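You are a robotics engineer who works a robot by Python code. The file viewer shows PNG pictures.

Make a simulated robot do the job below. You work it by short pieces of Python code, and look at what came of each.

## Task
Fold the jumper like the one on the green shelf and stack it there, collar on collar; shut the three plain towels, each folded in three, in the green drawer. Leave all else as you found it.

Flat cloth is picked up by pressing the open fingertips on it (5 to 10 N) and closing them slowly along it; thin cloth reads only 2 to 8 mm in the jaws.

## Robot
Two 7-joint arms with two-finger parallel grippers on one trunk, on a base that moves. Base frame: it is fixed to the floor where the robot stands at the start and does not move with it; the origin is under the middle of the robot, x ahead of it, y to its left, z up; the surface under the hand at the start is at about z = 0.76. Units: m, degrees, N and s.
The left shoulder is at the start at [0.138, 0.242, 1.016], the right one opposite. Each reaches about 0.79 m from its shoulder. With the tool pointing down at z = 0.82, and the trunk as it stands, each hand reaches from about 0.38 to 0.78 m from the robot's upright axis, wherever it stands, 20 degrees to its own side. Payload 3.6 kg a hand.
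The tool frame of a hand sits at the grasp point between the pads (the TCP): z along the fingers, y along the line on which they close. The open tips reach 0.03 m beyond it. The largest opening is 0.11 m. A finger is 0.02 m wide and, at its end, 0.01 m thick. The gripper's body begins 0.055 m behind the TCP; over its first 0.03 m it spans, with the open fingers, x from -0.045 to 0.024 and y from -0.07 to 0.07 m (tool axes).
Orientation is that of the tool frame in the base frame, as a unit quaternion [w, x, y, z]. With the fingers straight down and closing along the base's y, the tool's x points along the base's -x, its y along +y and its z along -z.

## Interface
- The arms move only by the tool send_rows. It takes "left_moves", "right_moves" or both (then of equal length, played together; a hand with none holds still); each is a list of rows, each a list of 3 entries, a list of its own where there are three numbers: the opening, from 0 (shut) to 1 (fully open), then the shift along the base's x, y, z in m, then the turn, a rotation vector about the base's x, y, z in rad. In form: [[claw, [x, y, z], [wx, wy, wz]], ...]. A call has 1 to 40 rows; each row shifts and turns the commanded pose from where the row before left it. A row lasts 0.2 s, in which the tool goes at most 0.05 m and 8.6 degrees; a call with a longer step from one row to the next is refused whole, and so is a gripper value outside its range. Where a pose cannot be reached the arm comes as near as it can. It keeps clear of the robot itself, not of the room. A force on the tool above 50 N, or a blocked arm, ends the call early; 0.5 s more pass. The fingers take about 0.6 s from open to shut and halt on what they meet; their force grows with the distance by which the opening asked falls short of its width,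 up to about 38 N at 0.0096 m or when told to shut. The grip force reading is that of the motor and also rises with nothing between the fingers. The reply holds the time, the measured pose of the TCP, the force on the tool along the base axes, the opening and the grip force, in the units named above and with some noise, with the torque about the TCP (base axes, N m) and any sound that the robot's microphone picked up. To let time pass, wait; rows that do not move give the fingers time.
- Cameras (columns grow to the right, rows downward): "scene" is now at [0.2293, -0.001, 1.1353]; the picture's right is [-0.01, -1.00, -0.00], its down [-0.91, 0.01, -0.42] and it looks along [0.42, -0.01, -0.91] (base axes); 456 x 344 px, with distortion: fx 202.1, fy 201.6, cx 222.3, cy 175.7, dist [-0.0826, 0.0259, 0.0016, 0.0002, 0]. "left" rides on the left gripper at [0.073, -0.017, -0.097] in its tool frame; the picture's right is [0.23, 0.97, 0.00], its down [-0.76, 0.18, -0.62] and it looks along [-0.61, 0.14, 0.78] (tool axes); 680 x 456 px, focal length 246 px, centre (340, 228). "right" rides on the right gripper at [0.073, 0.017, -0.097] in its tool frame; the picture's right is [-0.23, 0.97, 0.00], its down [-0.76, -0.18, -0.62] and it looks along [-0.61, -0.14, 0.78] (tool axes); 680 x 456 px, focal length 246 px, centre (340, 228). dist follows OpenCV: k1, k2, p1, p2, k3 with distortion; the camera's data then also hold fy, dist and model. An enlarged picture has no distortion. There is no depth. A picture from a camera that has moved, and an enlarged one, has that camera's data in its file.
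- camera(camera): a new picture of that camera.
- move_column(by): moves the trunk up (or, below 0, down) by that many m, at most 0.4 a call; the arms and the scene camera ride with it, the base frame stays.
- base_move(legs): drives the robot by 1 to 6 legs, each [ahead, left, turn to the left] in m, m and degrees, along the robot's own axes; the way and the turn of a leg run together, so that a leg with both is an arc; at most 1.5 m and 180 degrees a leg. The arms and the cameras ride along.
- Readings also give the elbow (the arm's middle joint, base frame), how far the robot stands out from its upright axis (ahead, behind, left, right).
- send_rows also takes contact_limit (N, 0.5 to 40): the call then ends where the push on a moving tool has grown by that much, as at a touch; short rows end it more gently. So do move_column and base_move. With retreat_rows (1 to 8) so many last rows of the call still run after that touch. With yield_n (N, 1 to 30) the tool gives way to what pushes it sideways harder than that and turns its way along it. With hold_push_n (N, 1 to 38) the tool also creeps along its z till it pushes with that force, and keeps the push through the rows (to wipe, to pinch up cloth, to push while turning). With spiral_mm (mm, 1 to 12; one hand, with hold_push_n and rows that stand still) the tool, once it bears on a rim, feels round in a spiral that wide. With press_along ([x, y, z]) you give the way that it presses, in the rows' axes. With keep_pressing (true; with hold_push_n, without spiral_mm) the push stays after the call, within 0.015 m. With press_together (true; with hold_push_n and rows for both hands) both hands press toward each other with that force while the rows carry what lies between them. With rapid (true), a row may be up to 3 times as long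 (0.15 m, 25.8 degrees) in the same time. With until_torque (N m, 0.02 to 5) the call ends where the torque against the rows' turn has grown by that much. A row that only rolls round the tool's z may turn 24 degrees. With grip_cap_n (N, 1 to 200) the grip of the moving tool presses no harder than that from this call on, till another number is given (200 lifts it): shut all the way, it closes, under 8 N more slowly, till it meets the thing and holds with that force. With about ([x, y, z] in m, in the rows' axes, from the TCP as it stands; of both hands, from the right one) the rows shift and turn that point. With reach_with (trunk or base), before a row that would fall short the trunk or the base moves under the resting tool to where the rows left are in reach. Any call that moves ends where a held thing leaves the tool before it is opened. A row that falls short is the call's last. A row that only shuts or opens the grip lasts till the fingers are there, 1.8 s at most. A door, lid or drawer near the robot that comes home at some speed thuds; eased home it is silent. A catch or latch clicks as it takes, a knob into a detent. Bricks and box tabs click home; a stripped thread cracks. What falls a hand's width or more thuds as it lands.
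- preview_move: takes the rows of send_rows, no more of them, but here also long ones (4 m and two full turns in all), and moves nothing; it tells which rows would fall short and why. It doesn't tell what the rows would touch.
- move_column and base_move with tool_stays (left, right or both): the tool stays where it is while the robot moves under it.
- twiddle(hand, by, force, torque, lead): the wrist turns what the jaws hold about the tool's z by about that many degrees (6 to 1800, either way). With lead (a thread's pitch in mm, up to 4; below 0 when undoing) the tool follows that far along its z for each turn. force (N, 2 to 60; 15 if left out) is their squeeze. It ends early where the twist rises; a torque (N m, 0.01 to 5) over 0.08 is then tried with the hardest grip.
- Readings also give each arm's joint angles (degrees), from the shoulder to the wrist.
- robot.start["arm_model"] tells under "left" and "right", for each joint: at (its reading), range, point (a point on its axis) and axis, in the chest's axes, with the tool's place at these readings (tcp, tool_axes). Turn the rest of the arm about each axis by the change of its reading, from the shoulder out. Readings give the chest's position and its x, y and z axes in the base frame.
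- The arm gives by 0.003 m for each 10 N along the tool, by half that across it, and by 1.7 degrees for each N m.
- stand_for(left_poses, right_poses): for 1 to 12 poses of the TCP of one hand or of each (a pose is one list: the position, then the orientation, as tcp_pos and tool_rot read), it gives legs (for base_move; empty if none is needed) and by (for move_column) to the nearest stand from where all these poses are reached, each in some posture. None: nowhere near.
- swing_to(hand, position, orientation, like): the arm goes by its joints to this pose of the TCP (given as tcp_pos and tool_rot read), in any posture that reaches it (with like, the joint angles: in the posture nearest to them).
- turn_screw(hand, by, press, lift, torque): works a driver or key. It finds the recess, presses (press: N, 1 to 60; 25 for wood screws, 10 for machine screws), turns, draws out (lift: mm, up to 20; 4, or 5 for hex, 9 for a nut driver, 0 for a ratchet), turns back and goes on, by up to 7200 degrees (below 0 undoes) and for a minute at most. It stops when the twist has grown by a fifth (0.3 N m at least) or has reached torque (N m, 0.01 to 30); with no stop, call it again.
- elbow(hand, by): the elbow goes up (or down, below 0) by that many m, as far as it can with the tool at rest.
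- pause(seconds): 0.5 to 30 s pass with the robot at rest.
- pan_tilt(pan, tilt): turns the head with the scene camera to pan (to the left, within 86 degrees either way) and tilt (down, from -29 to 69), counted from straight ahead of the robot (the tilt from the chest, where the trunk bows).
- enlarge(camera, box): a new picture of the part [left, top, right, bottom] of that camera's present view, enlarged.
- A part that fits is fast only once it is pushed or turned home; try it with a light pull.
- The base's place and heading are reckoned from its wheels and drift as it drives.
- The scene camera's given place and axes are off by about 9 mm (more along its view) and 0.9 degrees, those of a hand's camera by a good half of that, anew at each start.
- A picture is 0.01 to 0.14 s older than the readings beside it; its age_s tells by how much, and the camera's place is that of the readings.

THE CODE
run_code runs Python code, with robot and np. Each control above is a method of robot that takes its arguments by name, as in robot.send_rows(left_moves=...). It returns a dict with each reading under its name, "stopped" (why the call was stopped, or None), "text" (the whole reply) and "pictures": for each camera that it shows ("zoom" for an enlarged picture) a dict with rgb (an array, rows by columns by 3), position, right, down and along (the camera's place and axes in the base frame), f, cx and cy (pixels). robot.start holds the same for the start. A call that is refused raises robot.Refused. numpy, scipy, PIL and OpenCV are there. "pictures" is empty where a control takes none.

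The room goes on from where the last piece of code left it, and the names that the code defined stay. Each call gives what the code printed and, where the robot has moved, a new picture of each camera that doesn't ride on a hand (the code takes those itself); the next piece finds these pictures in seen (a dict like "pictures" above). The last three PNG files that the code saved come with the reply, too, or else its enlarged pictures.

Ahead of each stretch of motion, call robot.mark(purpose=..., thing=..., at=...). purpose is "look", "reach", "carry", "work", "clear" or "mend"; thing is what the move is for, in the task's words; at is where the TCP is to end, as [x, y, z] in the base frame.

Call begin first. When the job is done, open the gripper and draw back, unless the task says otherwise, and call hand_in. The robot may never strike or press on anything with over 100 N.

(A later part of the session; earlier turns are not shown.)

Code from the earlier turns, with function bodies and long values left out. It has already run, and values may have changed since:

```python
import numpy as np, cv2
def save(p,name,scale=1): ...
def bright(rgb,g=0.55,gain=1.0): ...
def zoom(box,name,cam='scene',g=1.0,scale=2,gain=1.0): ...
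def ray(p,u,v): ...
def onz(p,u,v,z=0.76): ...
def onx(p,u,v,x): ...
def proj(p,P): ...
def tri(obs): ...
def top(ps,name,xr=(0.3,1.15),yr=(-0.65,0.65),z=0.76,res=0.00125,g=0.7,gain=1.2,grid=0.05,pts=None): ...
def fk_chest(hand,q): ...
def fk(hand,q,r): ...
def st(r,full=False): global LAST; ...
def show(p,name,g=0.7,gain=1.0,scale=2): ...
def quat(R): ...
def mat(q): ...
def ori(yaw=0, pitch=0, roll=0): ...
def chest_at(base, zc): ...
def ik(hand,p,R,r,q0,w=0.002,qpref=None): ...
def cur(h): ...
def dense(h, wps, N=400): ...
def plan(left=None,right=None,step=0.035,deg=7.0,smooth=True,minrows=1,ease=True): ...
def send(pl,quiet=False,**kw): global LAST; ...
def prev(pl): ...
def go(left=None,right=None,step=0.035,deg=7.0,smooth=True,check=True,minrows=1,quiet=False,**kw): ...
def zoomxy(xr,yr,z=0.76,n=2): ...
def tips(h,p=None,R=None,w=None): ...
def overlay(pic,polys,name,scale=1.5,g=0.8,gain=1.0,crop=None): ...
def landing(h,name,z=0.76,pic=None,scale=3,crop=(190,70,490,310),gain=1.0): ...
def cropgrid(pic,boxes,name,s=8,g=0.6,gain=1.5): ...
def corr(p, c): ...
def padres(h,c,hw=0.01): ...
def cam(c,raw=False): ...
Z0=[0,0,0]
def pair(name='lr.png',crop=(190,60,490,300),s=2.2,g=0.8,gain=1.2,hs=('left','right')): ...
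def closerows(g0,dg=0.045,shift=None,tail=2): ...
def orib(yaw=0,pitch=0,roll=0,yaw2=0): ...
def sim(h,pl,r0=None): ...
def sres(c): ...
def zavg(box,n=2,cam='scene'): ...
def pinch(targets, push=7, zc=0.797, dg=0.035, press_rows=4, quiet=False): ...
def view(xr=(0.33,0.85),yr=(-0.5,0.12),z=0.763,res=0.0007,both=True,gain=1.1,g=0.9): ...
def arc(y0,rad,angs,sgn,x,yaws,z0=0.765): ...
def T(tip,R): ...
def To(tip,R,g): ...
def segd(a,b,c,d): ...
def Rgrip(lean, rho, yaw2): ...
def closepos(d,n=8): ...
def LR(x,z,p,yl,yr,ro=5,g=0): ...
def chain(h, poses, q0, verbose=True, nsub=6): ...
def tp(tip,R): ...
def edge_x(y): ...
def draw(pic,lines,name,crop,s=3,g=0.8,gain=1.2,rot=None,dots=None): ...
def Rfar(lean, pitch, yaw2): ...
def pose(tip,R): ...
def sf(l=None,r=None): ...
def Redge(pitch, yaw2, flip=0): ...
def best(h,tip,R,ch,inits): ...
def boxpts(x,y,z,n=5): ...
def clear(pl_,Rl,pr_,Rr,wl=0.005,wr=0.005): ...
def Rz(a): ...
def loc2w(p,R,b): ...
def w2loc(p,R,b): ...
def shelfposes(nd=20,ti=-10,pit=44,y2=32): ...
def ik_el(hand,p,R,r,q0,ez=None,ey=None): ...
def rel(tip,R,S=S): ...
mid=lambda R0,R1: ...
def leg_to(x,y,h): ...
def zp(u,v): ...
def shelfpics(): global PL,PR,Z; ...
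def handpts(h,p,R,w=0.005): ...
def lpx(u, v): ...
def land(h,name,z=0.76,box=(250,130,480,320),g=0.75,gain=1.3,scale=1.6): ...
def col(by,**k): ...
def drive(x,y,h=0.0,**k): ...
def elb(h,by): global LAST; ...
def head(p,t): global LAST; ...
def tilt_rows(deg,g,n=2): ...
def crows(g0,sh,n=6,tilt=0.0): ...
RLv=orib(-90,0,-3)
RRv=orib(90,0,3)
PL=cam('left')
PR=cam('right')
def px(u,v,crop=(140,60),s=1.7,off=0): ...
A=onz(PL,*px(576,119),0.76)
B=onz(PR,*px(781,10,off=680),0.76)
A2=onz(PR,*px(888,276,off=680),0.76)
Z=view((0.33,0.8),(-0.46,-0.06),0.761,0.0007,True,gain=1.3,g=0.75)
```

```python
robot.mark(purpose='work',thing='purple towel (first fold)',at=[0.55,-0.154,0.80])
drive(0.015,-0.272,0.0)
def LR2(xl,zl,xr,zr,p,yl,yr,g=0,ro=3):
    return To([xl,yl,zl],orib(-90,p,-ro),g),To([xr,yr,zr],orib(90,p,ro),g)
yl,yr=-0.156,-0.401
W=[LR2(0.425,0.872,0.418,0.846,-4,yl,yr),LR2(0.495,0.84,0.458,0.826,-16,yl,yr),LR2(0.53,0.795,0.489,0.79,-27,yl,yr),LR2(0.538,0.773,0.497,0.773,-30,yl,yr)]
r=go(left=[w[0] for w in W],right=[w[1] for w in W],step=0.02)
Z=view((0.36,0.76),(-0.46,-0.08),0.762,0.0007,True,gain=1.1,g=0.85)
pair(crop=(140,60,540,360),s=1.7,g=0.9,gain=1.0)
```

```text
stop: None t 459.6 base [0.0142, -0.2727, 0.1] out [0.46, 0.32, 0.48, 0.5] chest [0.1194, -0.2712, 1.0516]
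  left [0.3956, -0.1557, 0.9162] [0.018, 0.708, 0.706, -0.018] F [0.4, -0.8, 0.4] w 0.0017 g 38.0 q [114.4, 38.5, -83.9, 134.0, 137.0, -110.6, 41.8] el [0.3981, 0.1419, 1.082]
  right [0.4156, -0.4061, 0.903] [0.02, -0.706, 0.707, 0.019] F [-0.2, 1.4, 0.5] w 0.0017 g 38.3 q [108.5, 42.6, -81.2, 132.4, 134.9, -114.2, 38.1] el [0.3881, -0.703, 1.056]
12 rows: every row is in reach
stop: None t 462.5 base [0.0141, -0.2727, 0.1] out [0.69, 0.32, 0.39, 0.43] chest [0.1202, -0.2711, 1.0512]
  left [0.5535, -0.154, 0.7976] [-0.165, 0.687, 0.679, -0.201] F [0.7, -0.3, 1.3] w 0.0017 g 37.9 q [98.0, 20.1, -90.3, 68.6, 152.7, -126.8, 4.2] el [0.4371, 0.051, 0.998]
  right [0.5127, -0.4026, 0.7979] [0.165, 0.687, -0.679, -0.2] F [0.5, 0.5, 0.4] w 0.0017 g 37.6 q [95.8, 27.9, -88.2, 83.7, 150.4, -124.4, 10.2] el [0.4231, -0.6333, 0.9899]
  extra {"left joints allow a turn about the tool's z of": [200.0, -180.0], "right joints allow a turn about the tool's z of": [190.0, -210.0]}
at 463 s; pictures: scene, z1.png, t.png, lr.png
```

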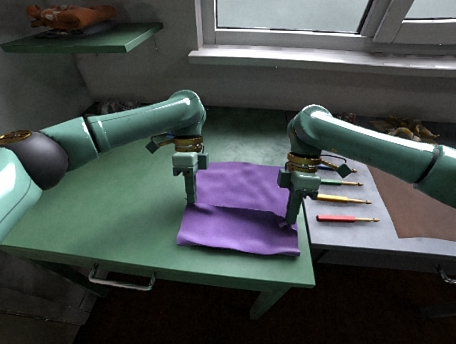

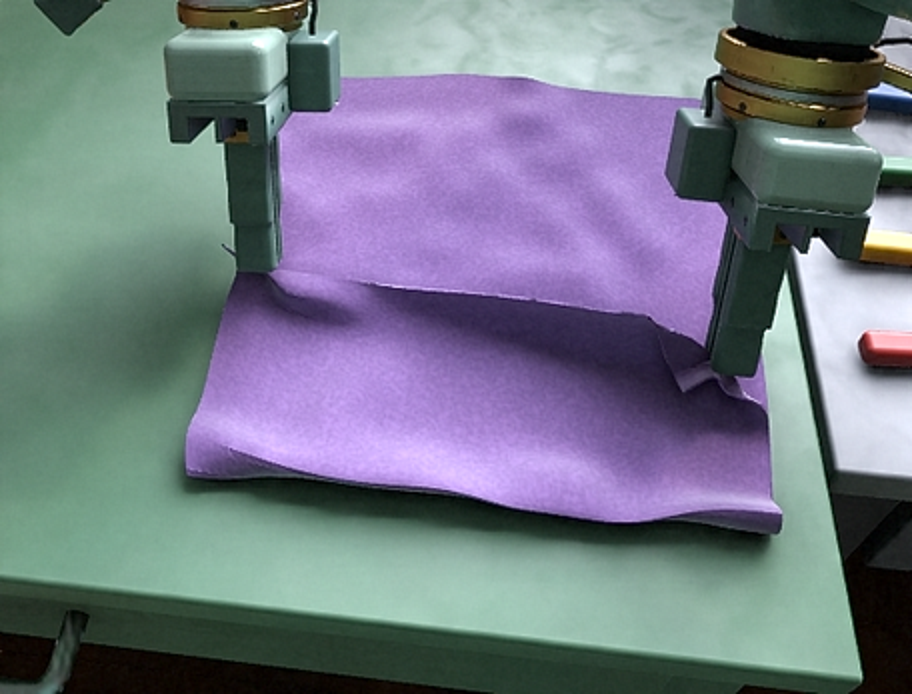

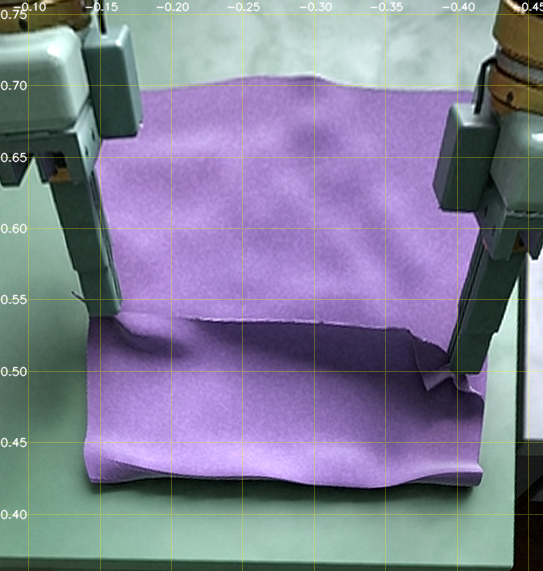

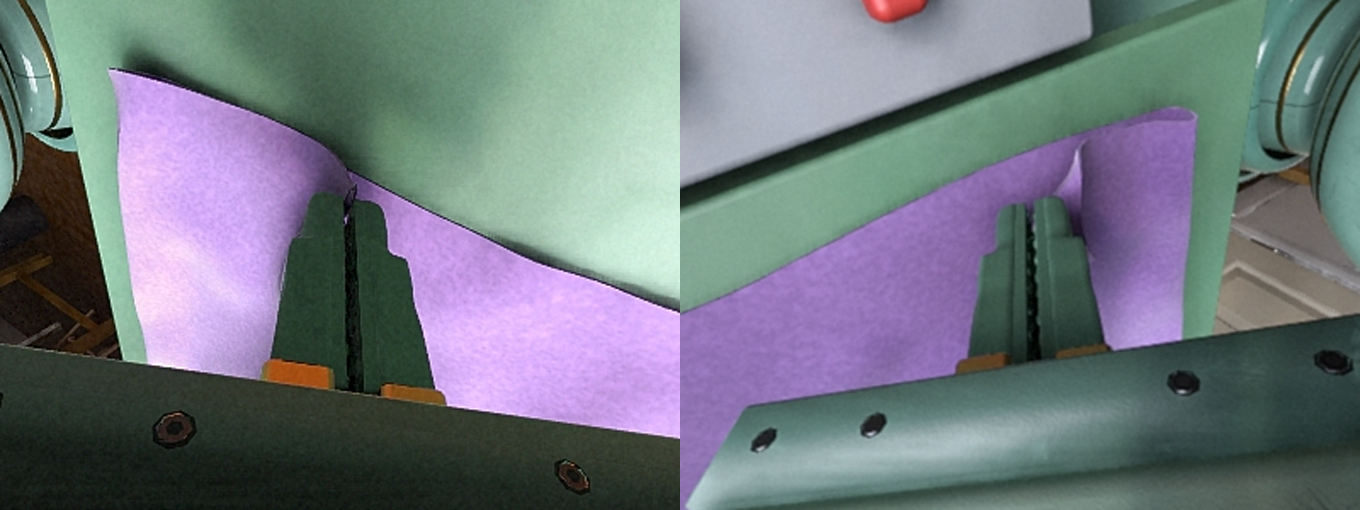

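```python
robot.mark(purpose='reach',thing='purple towel (far corners)',at=[0.688,-0.157,0.79])
W=[LR2(0.541,0.774,0.506,0.774,-28,yl,yr,g=0.0),LR2(0.547,0.776,0.513,0.776,-24,yl,yr,g=0.2)]
r=go(left=[w[0] for w in W],right=[w[1] for w in W],step=0.008,minrows=4,quiet=True,check=False)
g0=0.26
W=[LR2(0.562,0.771,0.535,0.771,-10,yl,yr,g=0.2,ro=2),LR2(0.585,0.771,0.57,0.770,-3,yl,yr,g=0.2,ro=1),LR2(0.63,0.795,0.62,0.795,-1,-0.157,-0.403,g=g0,ro=0),LR2(0.686,0.792,0.682,0.792,-0.5,-0.157,-0.405,g=g0,ro=0)]
r=go(left=[w[0] for w in W],right=[w[1] for w in W],step=0.018)
Z=view((0.36,0.76),(-0.46,-0.08),0.762,0.0007,False,gain=1.1,g=0.85)
Zl=land('left','l.png',box=(230,110,470,300),gain=1.0,g=0.9); Zr=land('right','r.png',box=(220,110,460,300),gain=1.0,g=0.9)
```

```text
12 rows: every row is in reach
stop: None t 466.6 base [0.0141, -0.2727, 0.0] out [0.73, 0.32, 0.35, 0.37] chest [0.1203, -0.2713, 1.0511]
  left [0.6868, -0.157, 0.8215] [-0.003, 0.708, 0.706, -0.007] F [0.6, 0.2, 0.1] w 0.0291 g 0.1 q [98.5, 11.3, -78.0, 51.7, 115.4, -113.9, -13.4] el [0.4471, 0.0041, 1.0049]
  right [0.6819, -0.4045, 0.8213] [0.0, 0.709, -0.705, -0.004] F [-0.1, 0.1, 0.2] w 0.0288 g 0.1 q [96.7, 15.4, -75.1, 57.2, 114.1, -116.0, -11.6] el [0.4431, -0.569, 0.997]
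  extra {"left joints allow a turn about the tool's z of": [160.0, -210.0], "right joints allow a turn about the tool's z of": [210.0, -160.0]}
at 467 s; pictures: scene, t.png, l.png, r.png
```

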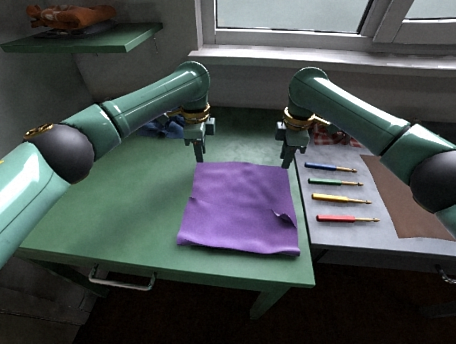

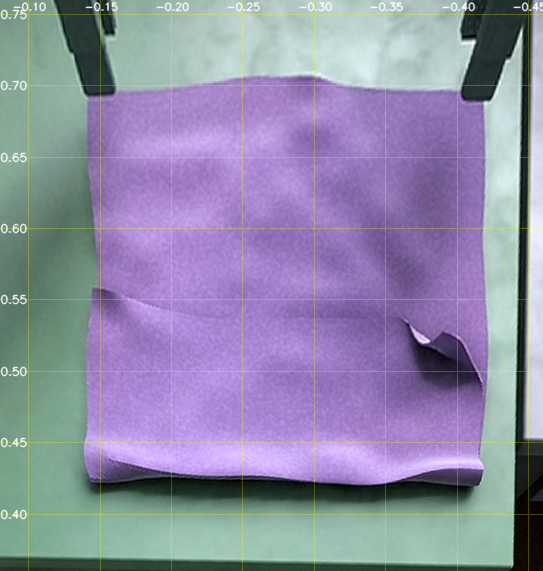

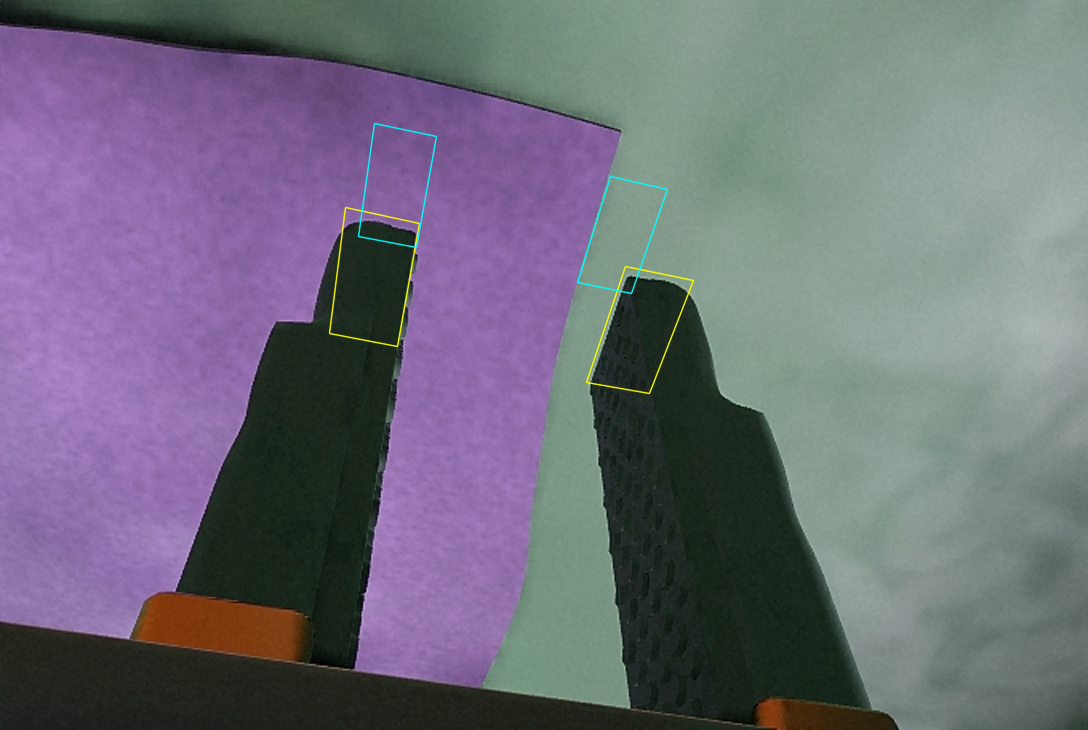

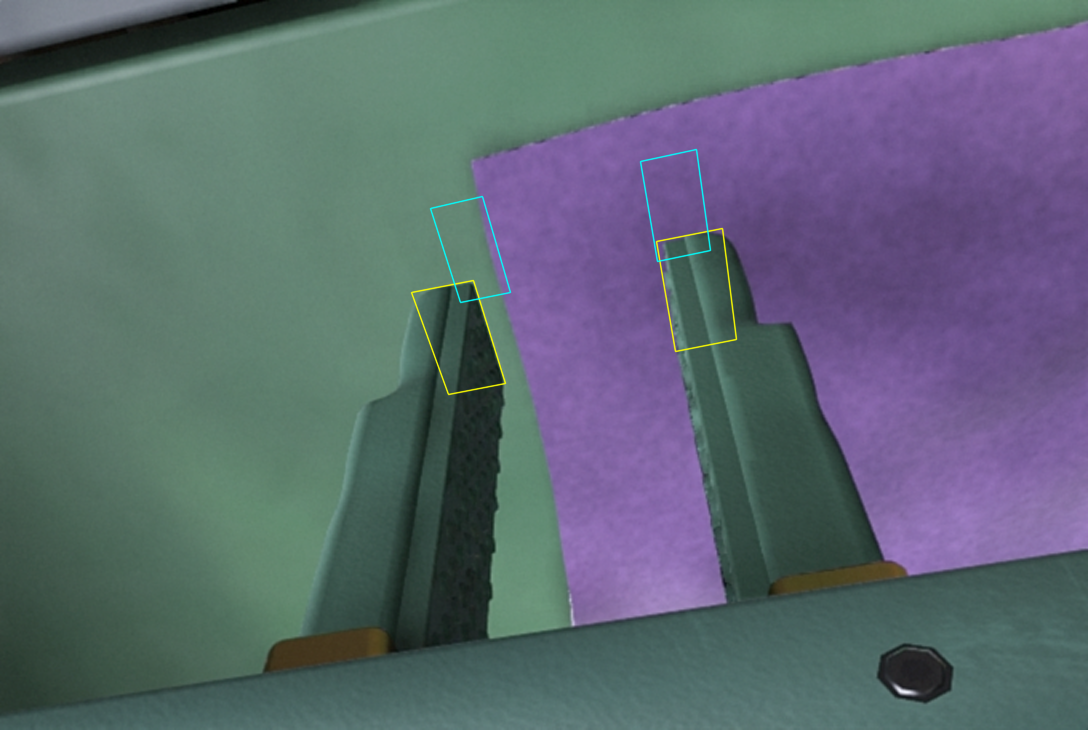

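```python
def press2(t,push=7,rows=4,zc=0.765):
    kw={h:[To([v[0][0],v[0][1],0.777],v[1],v[2]),To([v[0][0],v[0][1],zc],v[1],v[2])] for h,v in t.items()}
    go(**kw,step=0.012,quiet=True,check=False)
    r=send({h+'_moves':[[v[2],Z0,Z0]]*rows for h,v in t.items()},hold_push_n=push,quiet=True)
    for h in t:
        F=np.array(r[h+'_wrist_force']); M=np.array(r[h+'_torque'])
        print(h,r[h+'_tcp_pos'],F,'contact offset x,y',np.round([(-M[1]-0.03*F[0])/F[2],(M[0]-0.03*F[1])/F[2]],4))
    return r
r=press2({'left':([0.684,-0.154],orib(-90,0,0),g0),'right':([0.6812,-0.407],orib(90,0.2,0),g0)})
r=send({'left_moves':crows(g0,[-0.0075,0]),'right_moves':crows(g0,[-0.0075,0])},hold_push_n=8)
pair(crop=(240,130,440,290),s=3.3,g=0.9,gain=1.0)
```

```text
left [0.6838, -0.1538, 0.7875] [0.6 0.4 7.8] contact offset x,y [-0.03   0.001]
right [0.6811, -0.4073, 0.7889] [ 0.1 -0.6  7.8] contact offset x,y [-0.016 -0.004]
stop: None t 470.8 base [0.0142, -0.2727, 0.0] out [0.72, 0.32, 0.36, 0.38] chest [0.1193, -0.2713, 1.0513]
  left [0.6775, -0.1538, 0.7874] [0.004, 0.706, 0.708, 0.006] F [1.7, 1.2, 9.8] w 0.002 g 0.2 q [94.5, 13.9, -78.7, 57.2, 109.8, -109.0, -12.7] el [0.4421, 0.0181, 0.984]
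  right [0.674, -0.4069, 0.7886] [0.002, -0.705, 0.709, -0.003] F [1.8, -0.1, 6.8] w 0.0 g 29.1 q [92.9, 16.8, -75.5, 60.1, 109.4, -111.9, -11.9] el [0.438, -0.576, 0.9769]
  extra {'left_mean force': [2.4, 0.05, 7.71], 'right_mean force': [1.75, 0.02, 7.56], "left joints allow a turn about the tool's z of": [160.0, -190.0], "right joints allow a turn about the tool's z of": [190.0, -160.0]}
at 471 s; pictures: scene, lr.png
```

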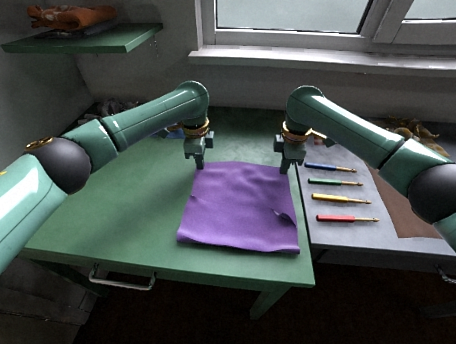

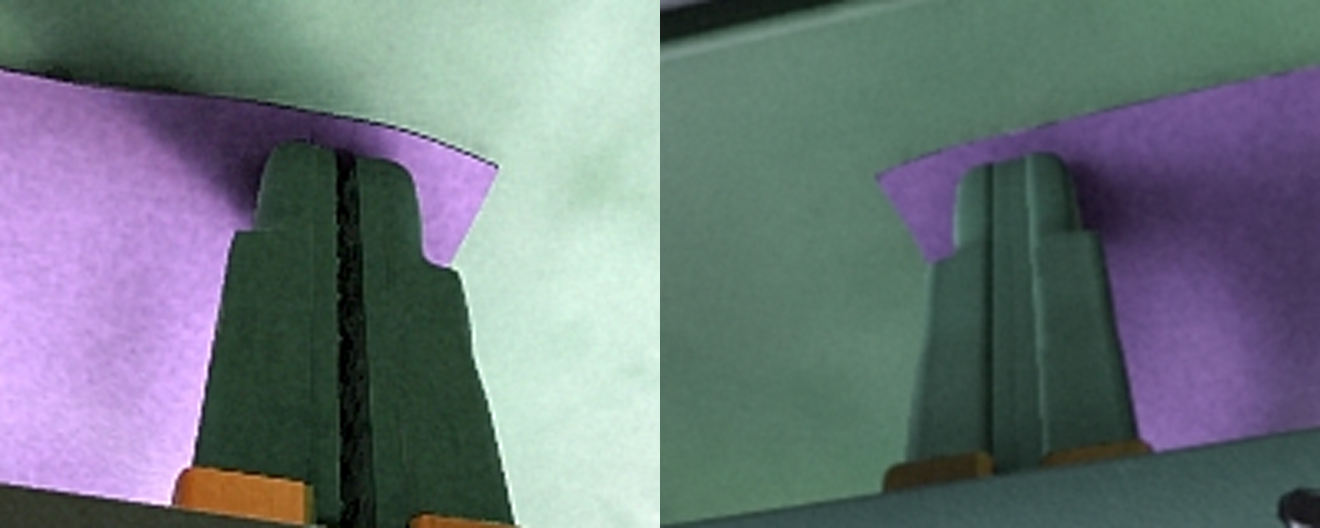

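```python
robot.mark(purpose='mend',thing='purple towel (far corners missed)',at=[0.68,-0.154,0.79])
def offs(r,h):
    F=np.array(r[h+'_wrist_force']); M=np.array(r[h+'_torque'])-TZ.get(h,np.zeros(3))
    return np.array([(-M[1]-0.03*F[0])/F[2],(M[0]-0.03*F[1])/F[2]])
TZ={}
Rl=orib(-90,-0.8,0); Rr=orib(90,-0.4,0)
r=go(left=[To([0.678,-0.154,0.766],Rl,0.0),To([0.680,-0.154,0.768],Rl,g0)],right=[To([0.675,-0.407,0.766],Rr,0.0),To([0.677,-0.407,0.768],Rr,g0)],step=0.004,minrows=4,quiet=True,check=False)
for h in ('left','right'): TZ[h]=np.array(r[h+'_torque']); print(h,'free',r[h+'_wrist_force'],r[h+'_torque'],r[h+'_width'])
r=go(left=[To([0.680,-0.154,0.762],Rl,g0)],right=[To([0.677,-0.407,0.762],Rr,g0)],step=0.006,quiet=True,check=False)
r=send({'left_moves':[[g0,Z0,Z0]]*4,'right_moves':[[g0,Z0,Z0]]*4},hold_push_n=7,quiet=True)
for h in ('left','right'): print(h,r[h+'_tcp_pos'],r[h+'_wrist_force'],offs(r,h))
pair(crop=(240,130,440,290),s=3.3,g=0.9,gain=1.0)
```

```text
left free [0.6, -0.2, -0.2] [0.01, 0.07, 0.01] 0.0286
right free [0.0, 0.0, 0.2] [0.02, -0.02, 0.0] 0.0291
left [0.6801, -0.1543, 0.7873] [-1.1, 0.9, 8.0] [ 0.014 -0.002]
right [0.6772, -0.4073, 0.7887] [1.6, 0.5, 6.1] [-0.008 -0.006]
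at 474 s; pictures: scene, lr.png
```

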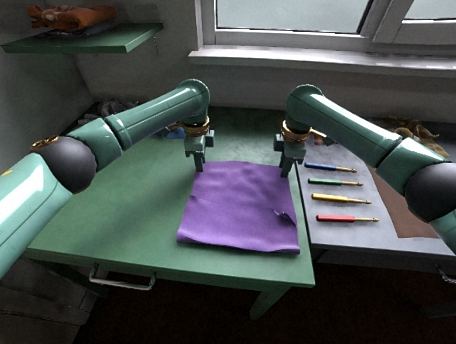

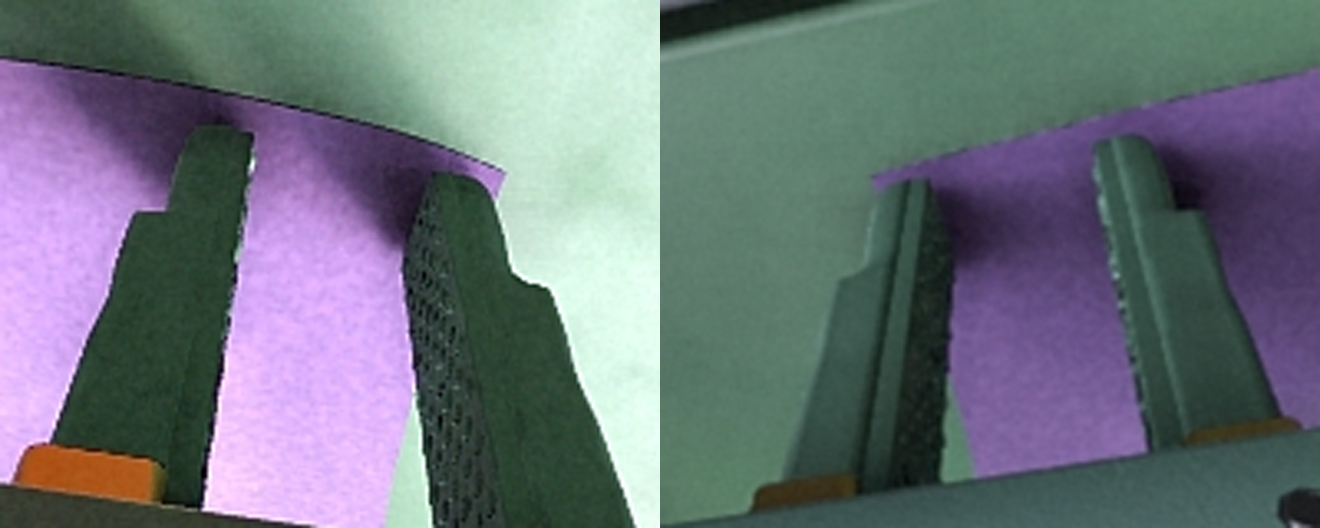

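```python
r=send({'left_moves':crows(g0,[-0.009,0],tilt=0.15),'right_moves':crows(g0,[-0.009,0],tilt=-0.2)},hold_push_n=8)
pair(crop=(240,130,440,290),s=3.3,g=0.9,gain=1.0)
```

```text
stop: None t 475.7 base [0.0141, -0.2727, 0.1] out [0.72, 0.32, 0.36, 0.38] chest [0.1192, -0.2714, 1.0515]
  left [0.6717, -0.1542, 0.7873] [-0.001, 0.708, 0.707, -0.004] F [2.6, 0.1, 9.1] w 0.0 g 29.1 q [94.3, 14.2, -78.5, 58.0, 111.2, -110.3, -12.0] el [0.4411, 0.02, 0.9829]
  right [0.6688, -0.4065, 0.7887] [0.001, 0.708, -0.706, -0.002] F [0.5, 0.2, 7.7] w 0.0 g 29.0 q [92.7, 17.4, -75.5, 61.5, 110.2, -112.7, -11.1] el [0.4369, -0.579, 0.9771]
  extra {'left_mean force': [2.28, 0.32, 8.08], 'right_mean force': [0.49, 0.37, 7.68], "left joints allow a turn about the tool's z of": [160.0, -190.0], "right joints allow a turn about the tool's z of": [190.0, -160.0]}
at 476 s; pictures: scene, lr.png
```

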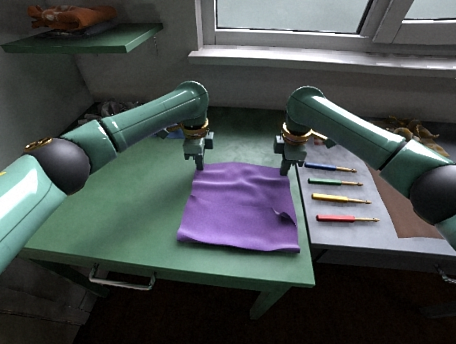

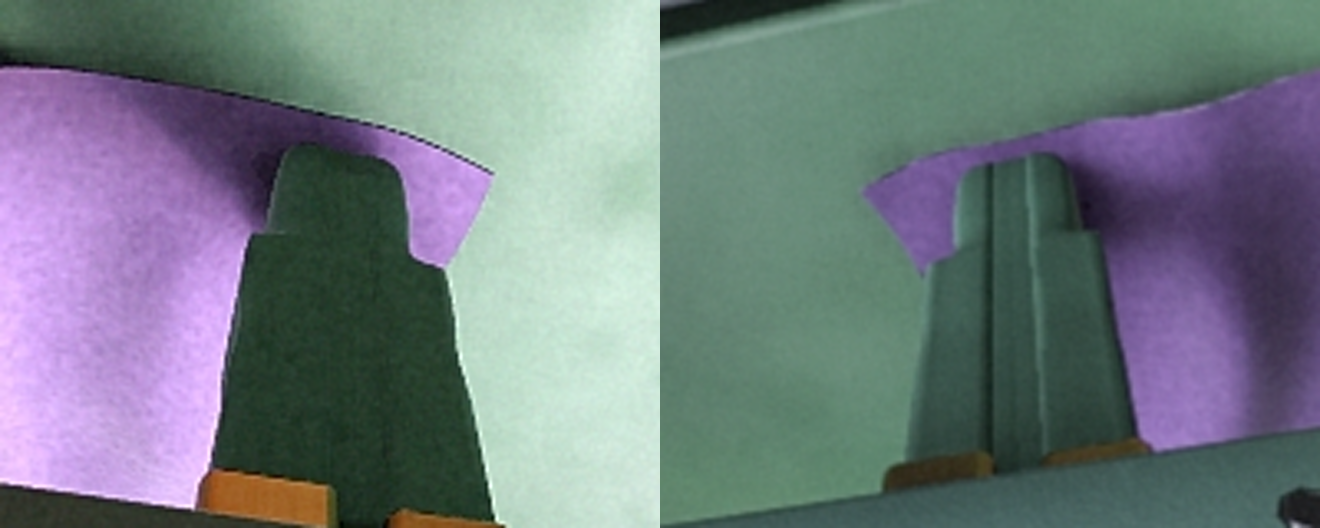

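```python
Z=view((0.5,0.76),(-0.46,-0.1),0.762,0.0005,True,gain=1.0,g=1.0)
pair(crop=(170,90,510,330),s=2,g=1.0,gain=1.0)
```

```text
at 476 s; pictures: z1.png, t.png, lr.png
```

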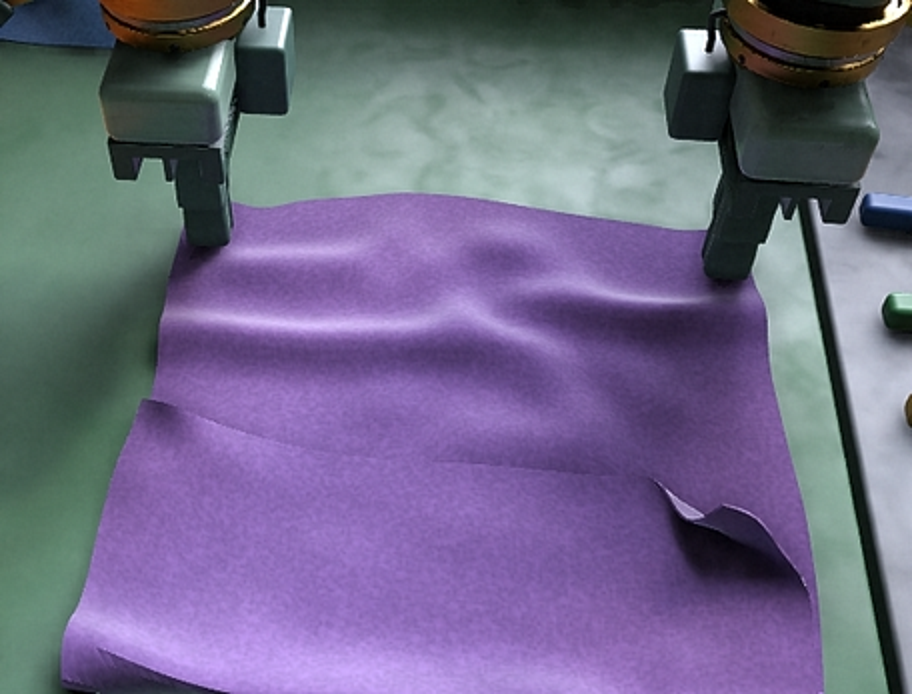

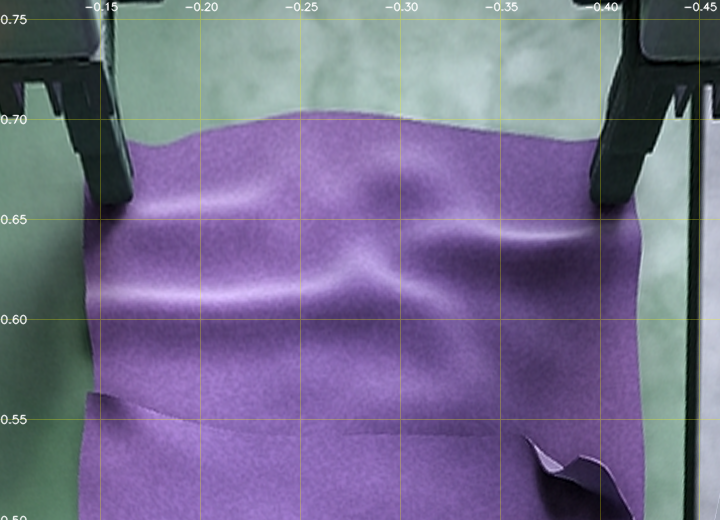

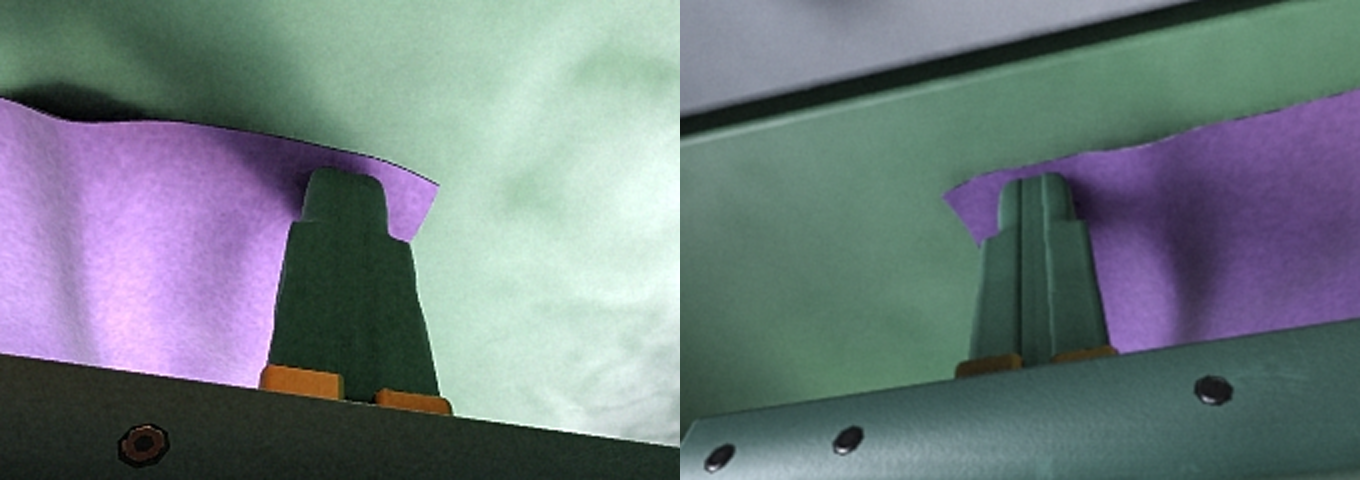

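```python
g0=0.42
Rl=orib(-90,-0.5,0); Rr=orib(90,-0.5,0)
r=go(left=[To([0.671,-0.154,0.768],Rl,0.05),To([0.663,-0.153,0.773],Rl,g0)],right=[To([0.668,-0.406,0.769],Rr,0.05),To([0.661,-0.405,0.773],Rr,g0)],step=0.006,minrows=4,quiet=True,check=False)
for h in ('left','right'): TZ[h]=np.array(r[h+'_torque'])
Zl=land('left','l.png',box=(220,110,480,300),gain=1.0,g=0.9); Zr=land('right','r.png',box=(210,110,470,300),gain=1.0,g=0.9)
```

```text
at 477 s; pictures: scene, l.png, r.png
```

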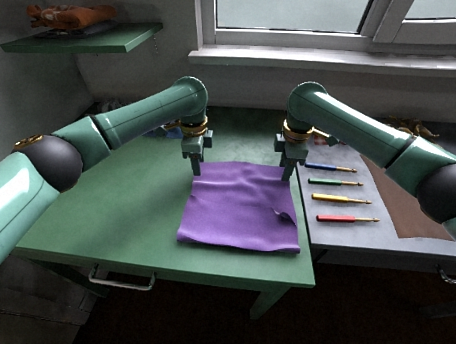

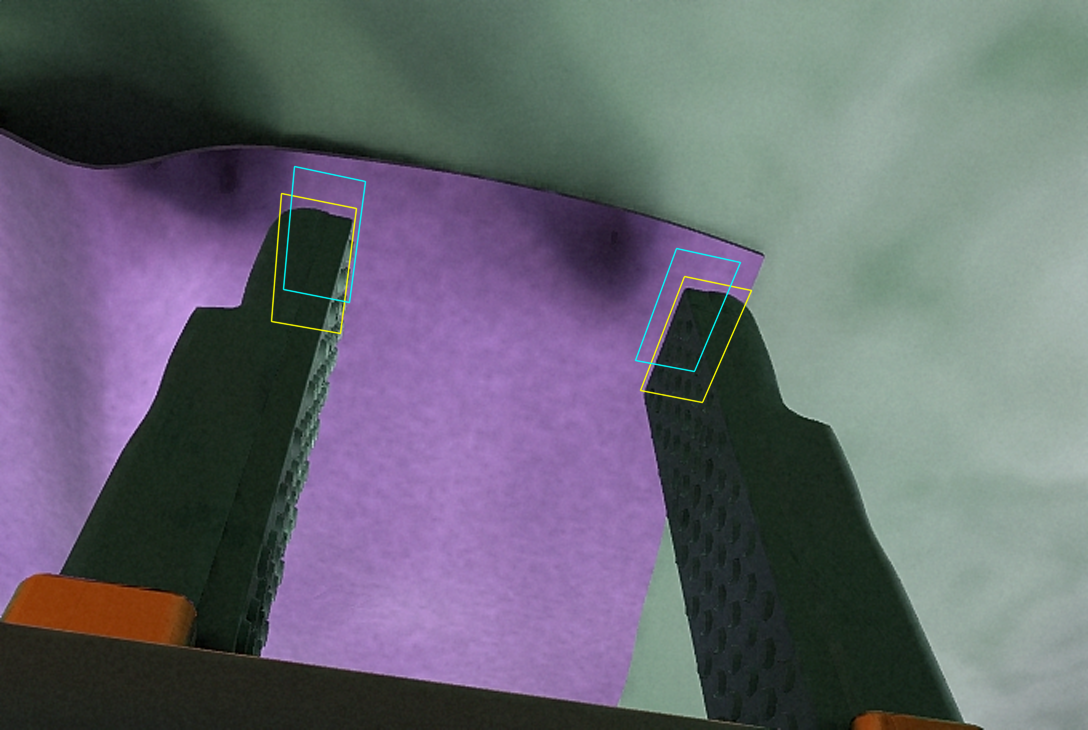

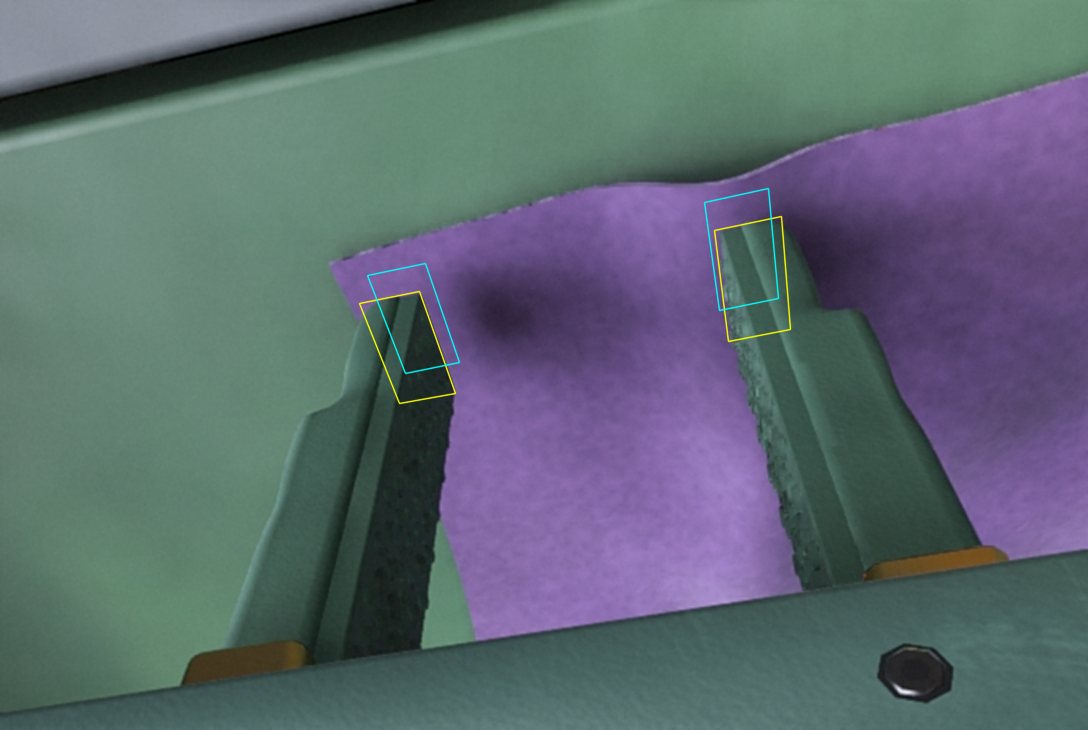

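```python
r=go(left=[To([0.670,-0.153,0.767],Rl,g0),To([0.670,-0.153,0.762],Rl,g0)],right=[To([0.668,-0.406,0.767],Rr,g0),To([0.668,-0.406,0.762],Rr,g0)],step=0.008,quiet=True,check=False)
r=send({'left_moves':[[g0,Z0,Z0]]*4,'right_moves':[[g0,Z0,Z0]]*4},hold_push_n=7,quiet=True)
for h in ('left','right'): print(h,r[h+'_tcp_pos'],r[h+'_wrist_force'],offs(r,h))
def steprows(gs,gp,dirv,frac=0.9):
    rows=[]
    for g in gs:
        d=(gp-g)*0.11/2*frac; rows.append([float(g),[float(d*dirv[0]),float(d*dirv[1]),0.0],Z0]); gp=g
    return rows
ok=all(abs(offs(r,h)[0])<0.021 for h in ('left','right'))
if ok:
    rows=steprows([0.388,0.356,0.324,0.292],g0,[-1,0])
    r=send({'left_moves':rows,'right_moves':rows},hold_push_n=7,quiet=True)
    for h in ('left','right'): print(h,r[h+'_tcp_pos'],r[h+'_wrist_force'],offs(r,h),r[h+'_width'])
pair(crop=(230,130,450,290),s=3,g=0.9,gain=1.0)
```

```text
left [0.6702, -0.1531, 0.7871] [-0.7, 1.0, 9.1] [ 0.011 -0.003]
right [0.6676, -0.4067, 0.7886] [0.4, -0.9, 7.0] [-0.     0.011]
left [0.6651, -0.1533, 0.7872] [2.1, 0.1, 6.8] [ 0.005 -0.005] 0.0325
right [0.6624, -0.4062, 0.7884] [1.9, 0.2, 6.7] [ 0.005 -0.002] 0.0325
at 480 s; pictures: scene, lr.png
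```

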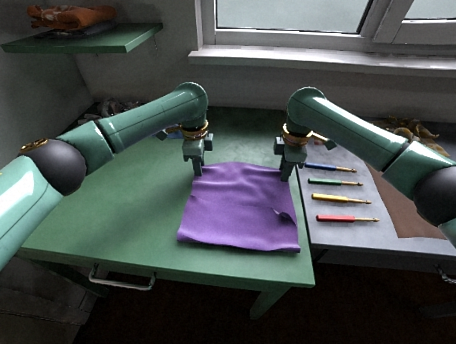

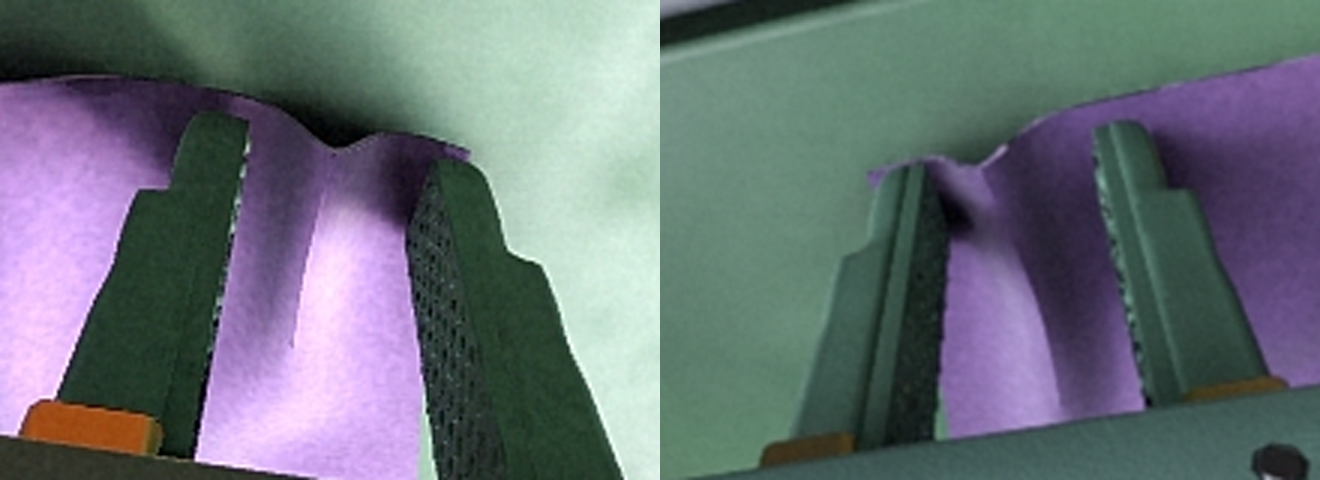

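```python
rows=steprows([0.255,0.22,0.185,0.15,0.115,0.006],0.292,[-1,0],0.8); rows[-1][1][0]=-0.002; rows+=[[0.006,Z0,Z0]]*2
r=send({'left_moves':rows,'right_moves':rows},hold_push_n=7)
pair(crop=(230,130,450,290),s=3,g=0.9,gain=1.0)
```

```text
stop: None t 481.6 base [0.0142, -0.2727, 0.0] out [0.7, 0.32, 0.38, 0.4] chest [0.1196, -0.2715, 1.0515]
  left [0.655, -0.1532, 0.7871] [-0.002, 0.707, 0.708, -0.001] F [1.9, -0.2, 6.7] w 0.0025 g 38.6 q [93.8, 17.4, -79.1, 65.6, 111.7, -111.0, -7.1] el [0.438, 0.037, 0.98]
  right [0.6529, -0.4059, 0.7885] [-0.004, -0.704, 0.71, 0.004] F [1.8, 0.1, 6.5] w 0.0025 g 37.9 q [92.2, 19.9, -76.2, 67.6, 111.7, -113.6, -6.4] el [0.4341, -0.5919, 0.975]
  extra {'left_mean force': [2.11, -0.2, 6.88], 'right_mean force': [1.51, 0.22, 6.52], "left joints allow a turn about the tool's z of": [170.0, -210.0], "right joints allow a turn about the tool's z of": [210.0, -170.0]}
at 482 s; pictures: scene, lr.png
```

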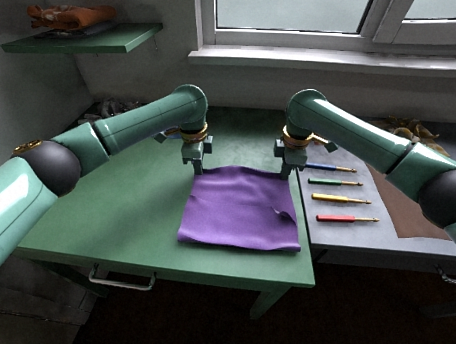

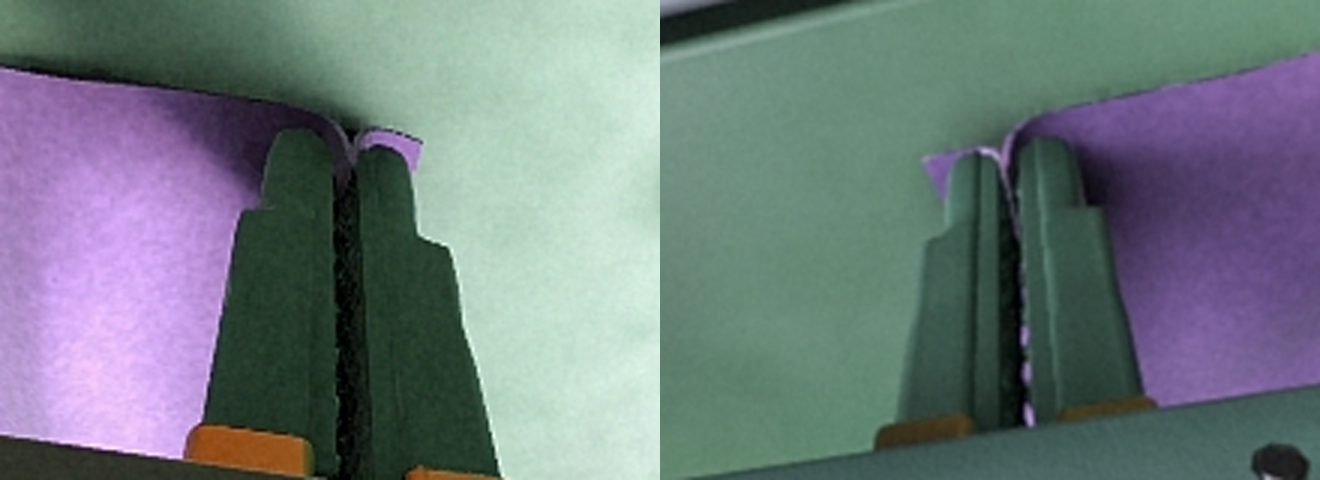

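```python
robot.mark(purpose='work',thing='purple towel (second fold)',at=[0.47,-0.154,0.80])
yl,yr=-0.1535,-0.4045
W=[LR2(x,z,x-0.001,z,p,yl,yr,ro=1) for x,z,p in [(0.65,0.785,0),(0.612,0.827,4),(0.555,0.842,13),(0.505,0.817,26),(0.484,0.779,35)]]
r=go(left=[w[0] for w in W],right=[w[1] for w in W],step=0.02)
Z=view((0.36,0.7),(-0.46,-0.1),0.764,0.0007,True,gain=1.0,g=0.9)
pair(crop=(170,70,510,330),s=2,g=0.9,gain=1.0)
```

```text
14 rows: every row is in reach
stop: None t 484.9 base [0.0141, -0.2727, 0.0] out [0.48, 0.32, 0.47, 0.49] chest [0.1202, -0.2715, 1.0513]
  left [0.4658, -0.1537, 0.8001] [0.217, 0.674, 0.676, 0.205] F [0.2, -0.2, 0.0] w 0.0025 g 37.9 q [91.1, 37.2, -96.1, 139.1, 75.3, -118.0, 50.9] el [0.3928, 0.136, 0.969]
  right [0.4649, -0.4053, 0.8003] [0.218, -0.675, 0.675, -0.205] F [0.1, 0.1, 0.2] w 0.0025 g 38.5 q [86.7, 41.4, -91.9, 140.9, 73.8, -118.5, 46.8] el [0.3758, -0.6972, 0.9571]
  extra {"left joints allow a turn about the tool's z of": [250.0, -190.0], "right joints allow a turn about the tool's z of": [130.0, -240.0]}
at 485 s; pictures: scene, z1.png, t.png, lr.png
```

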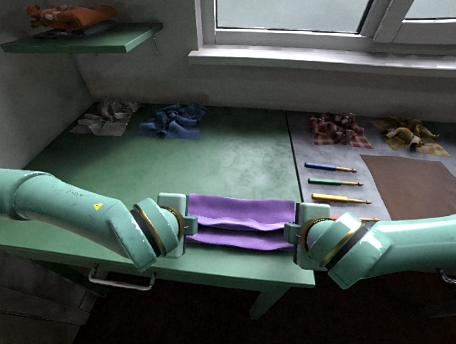

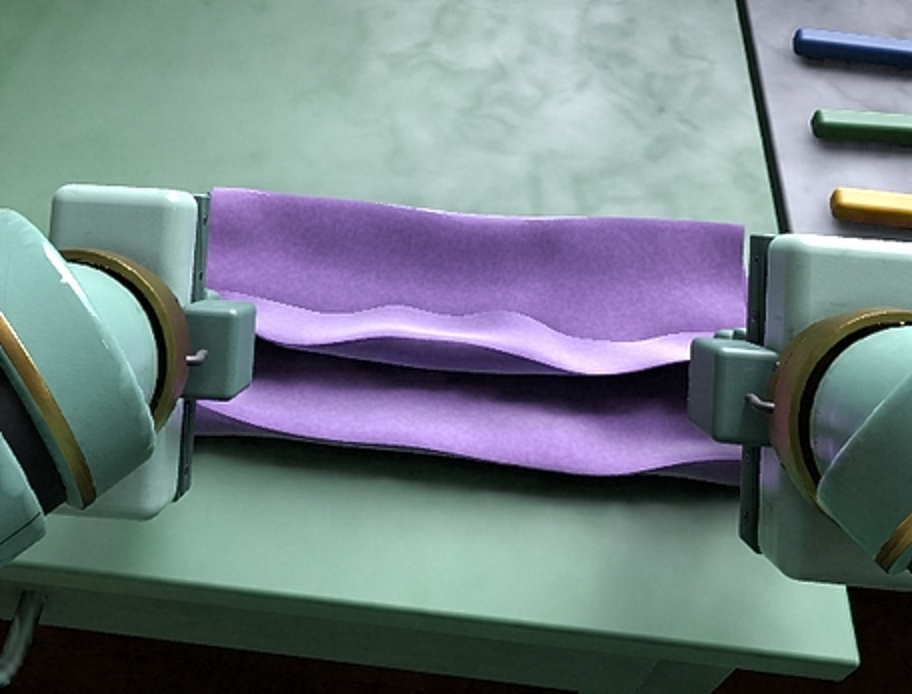

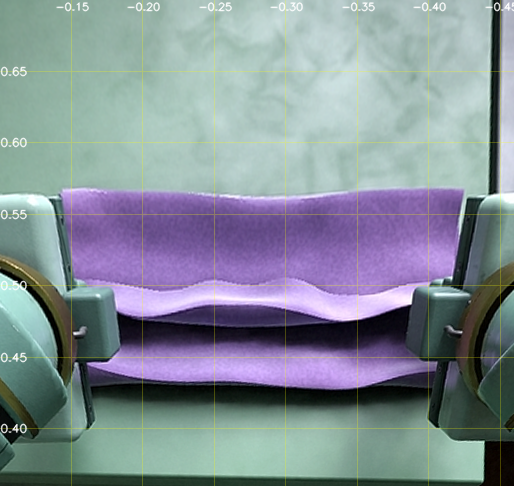

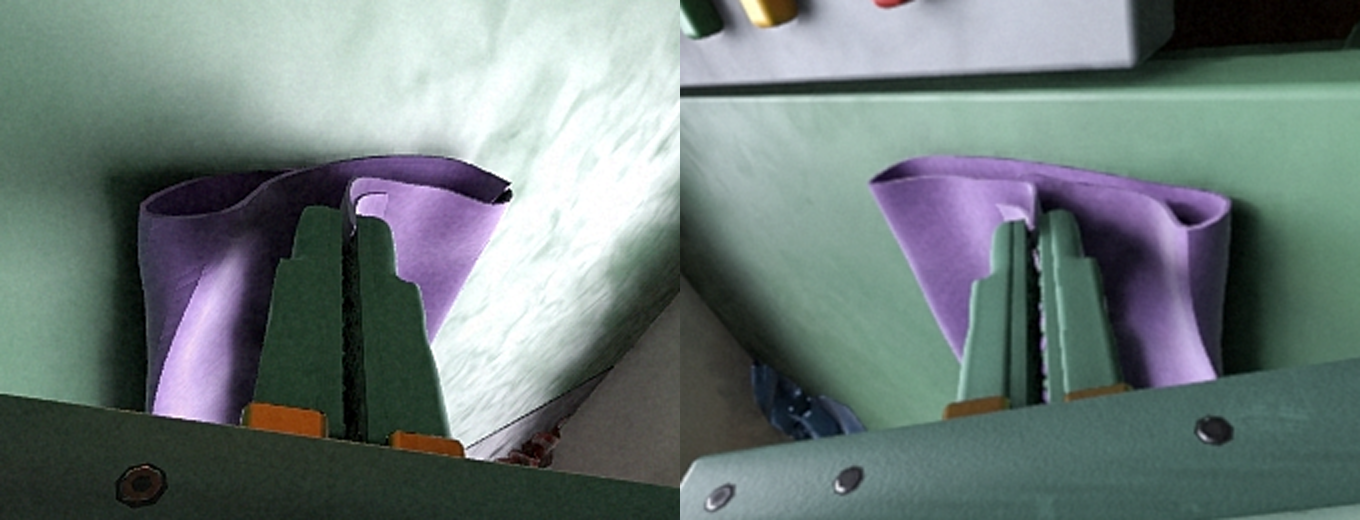

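```python
robot.mark(purpose='clear',thing='purple towel',at=[0.44,-0.154,0.83])
W=[LR2(0.478,0.782,0.477,0.782,33,yl,yr,g=0.25,ro=1)]
r=go(left=[w[0] for w in W],right=[w[1] for w in W],step=0.01,minrows=3,quiet=True)
W=[LR2(0.462,0.786,0.461,0.786,22,yl,yr,g=0.25,ro=1),LR2(0.435,0.787,0.434,0.787,10,yl,yr,g=0.25,ro=1),LR2(0.418,0.81,0.417,0.81,4,yl,yr,g=0.25,ro=1)]
r=go(left=[w[0] for w in W],right=[w[1] for w in W],step=0.014)
Z=view((0.36,0.7),(-0.46,-0.1),0.764,0.0007,True,gain=1.0,g=0.9)
pair(crop=(170,70,510,330),s=2,g=0.9,gain=1.0)
```

```text
3 rows: every row is in reach
7 rows: every row is in reach
stop: None t 487.7 base [0.0141, -0.2727, 0.0] out [0.46, 0.32, 0.47, 0.49] chest [0.1202, -0.2714, 1.0513]
  left [0.4158, -0.1522, 0.8401] [0.026, 0.704, 0.709, 0.018] F [0.3, -0.2, 0.0] w 0.0274 g 0.0 q [102.8, 37.9, -88.9, 133.6, 118.6, -110.7, 41.7] el [0.402, 0.1388, 1.0261]
  right [0.4138, -0.4058, 0.8396] [0.033, -0.706, 0.707, -0.018] F [0.1, 0.3, 0.3] w 0.0274 g 0.0 q [99.5, 41.7, -85.7, 135.7, 118.4, -113.1, 40.7] el [0.3889, -0.6991, 1.014]
  extra {"left joints allow a turn about the tool's z of": [240.0, -140.0], "right joints allow a turn about the tool's z of": [140.0, -240.0]}
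at 488 s; pictures: scene, z1.png, t.png, lr.png
```

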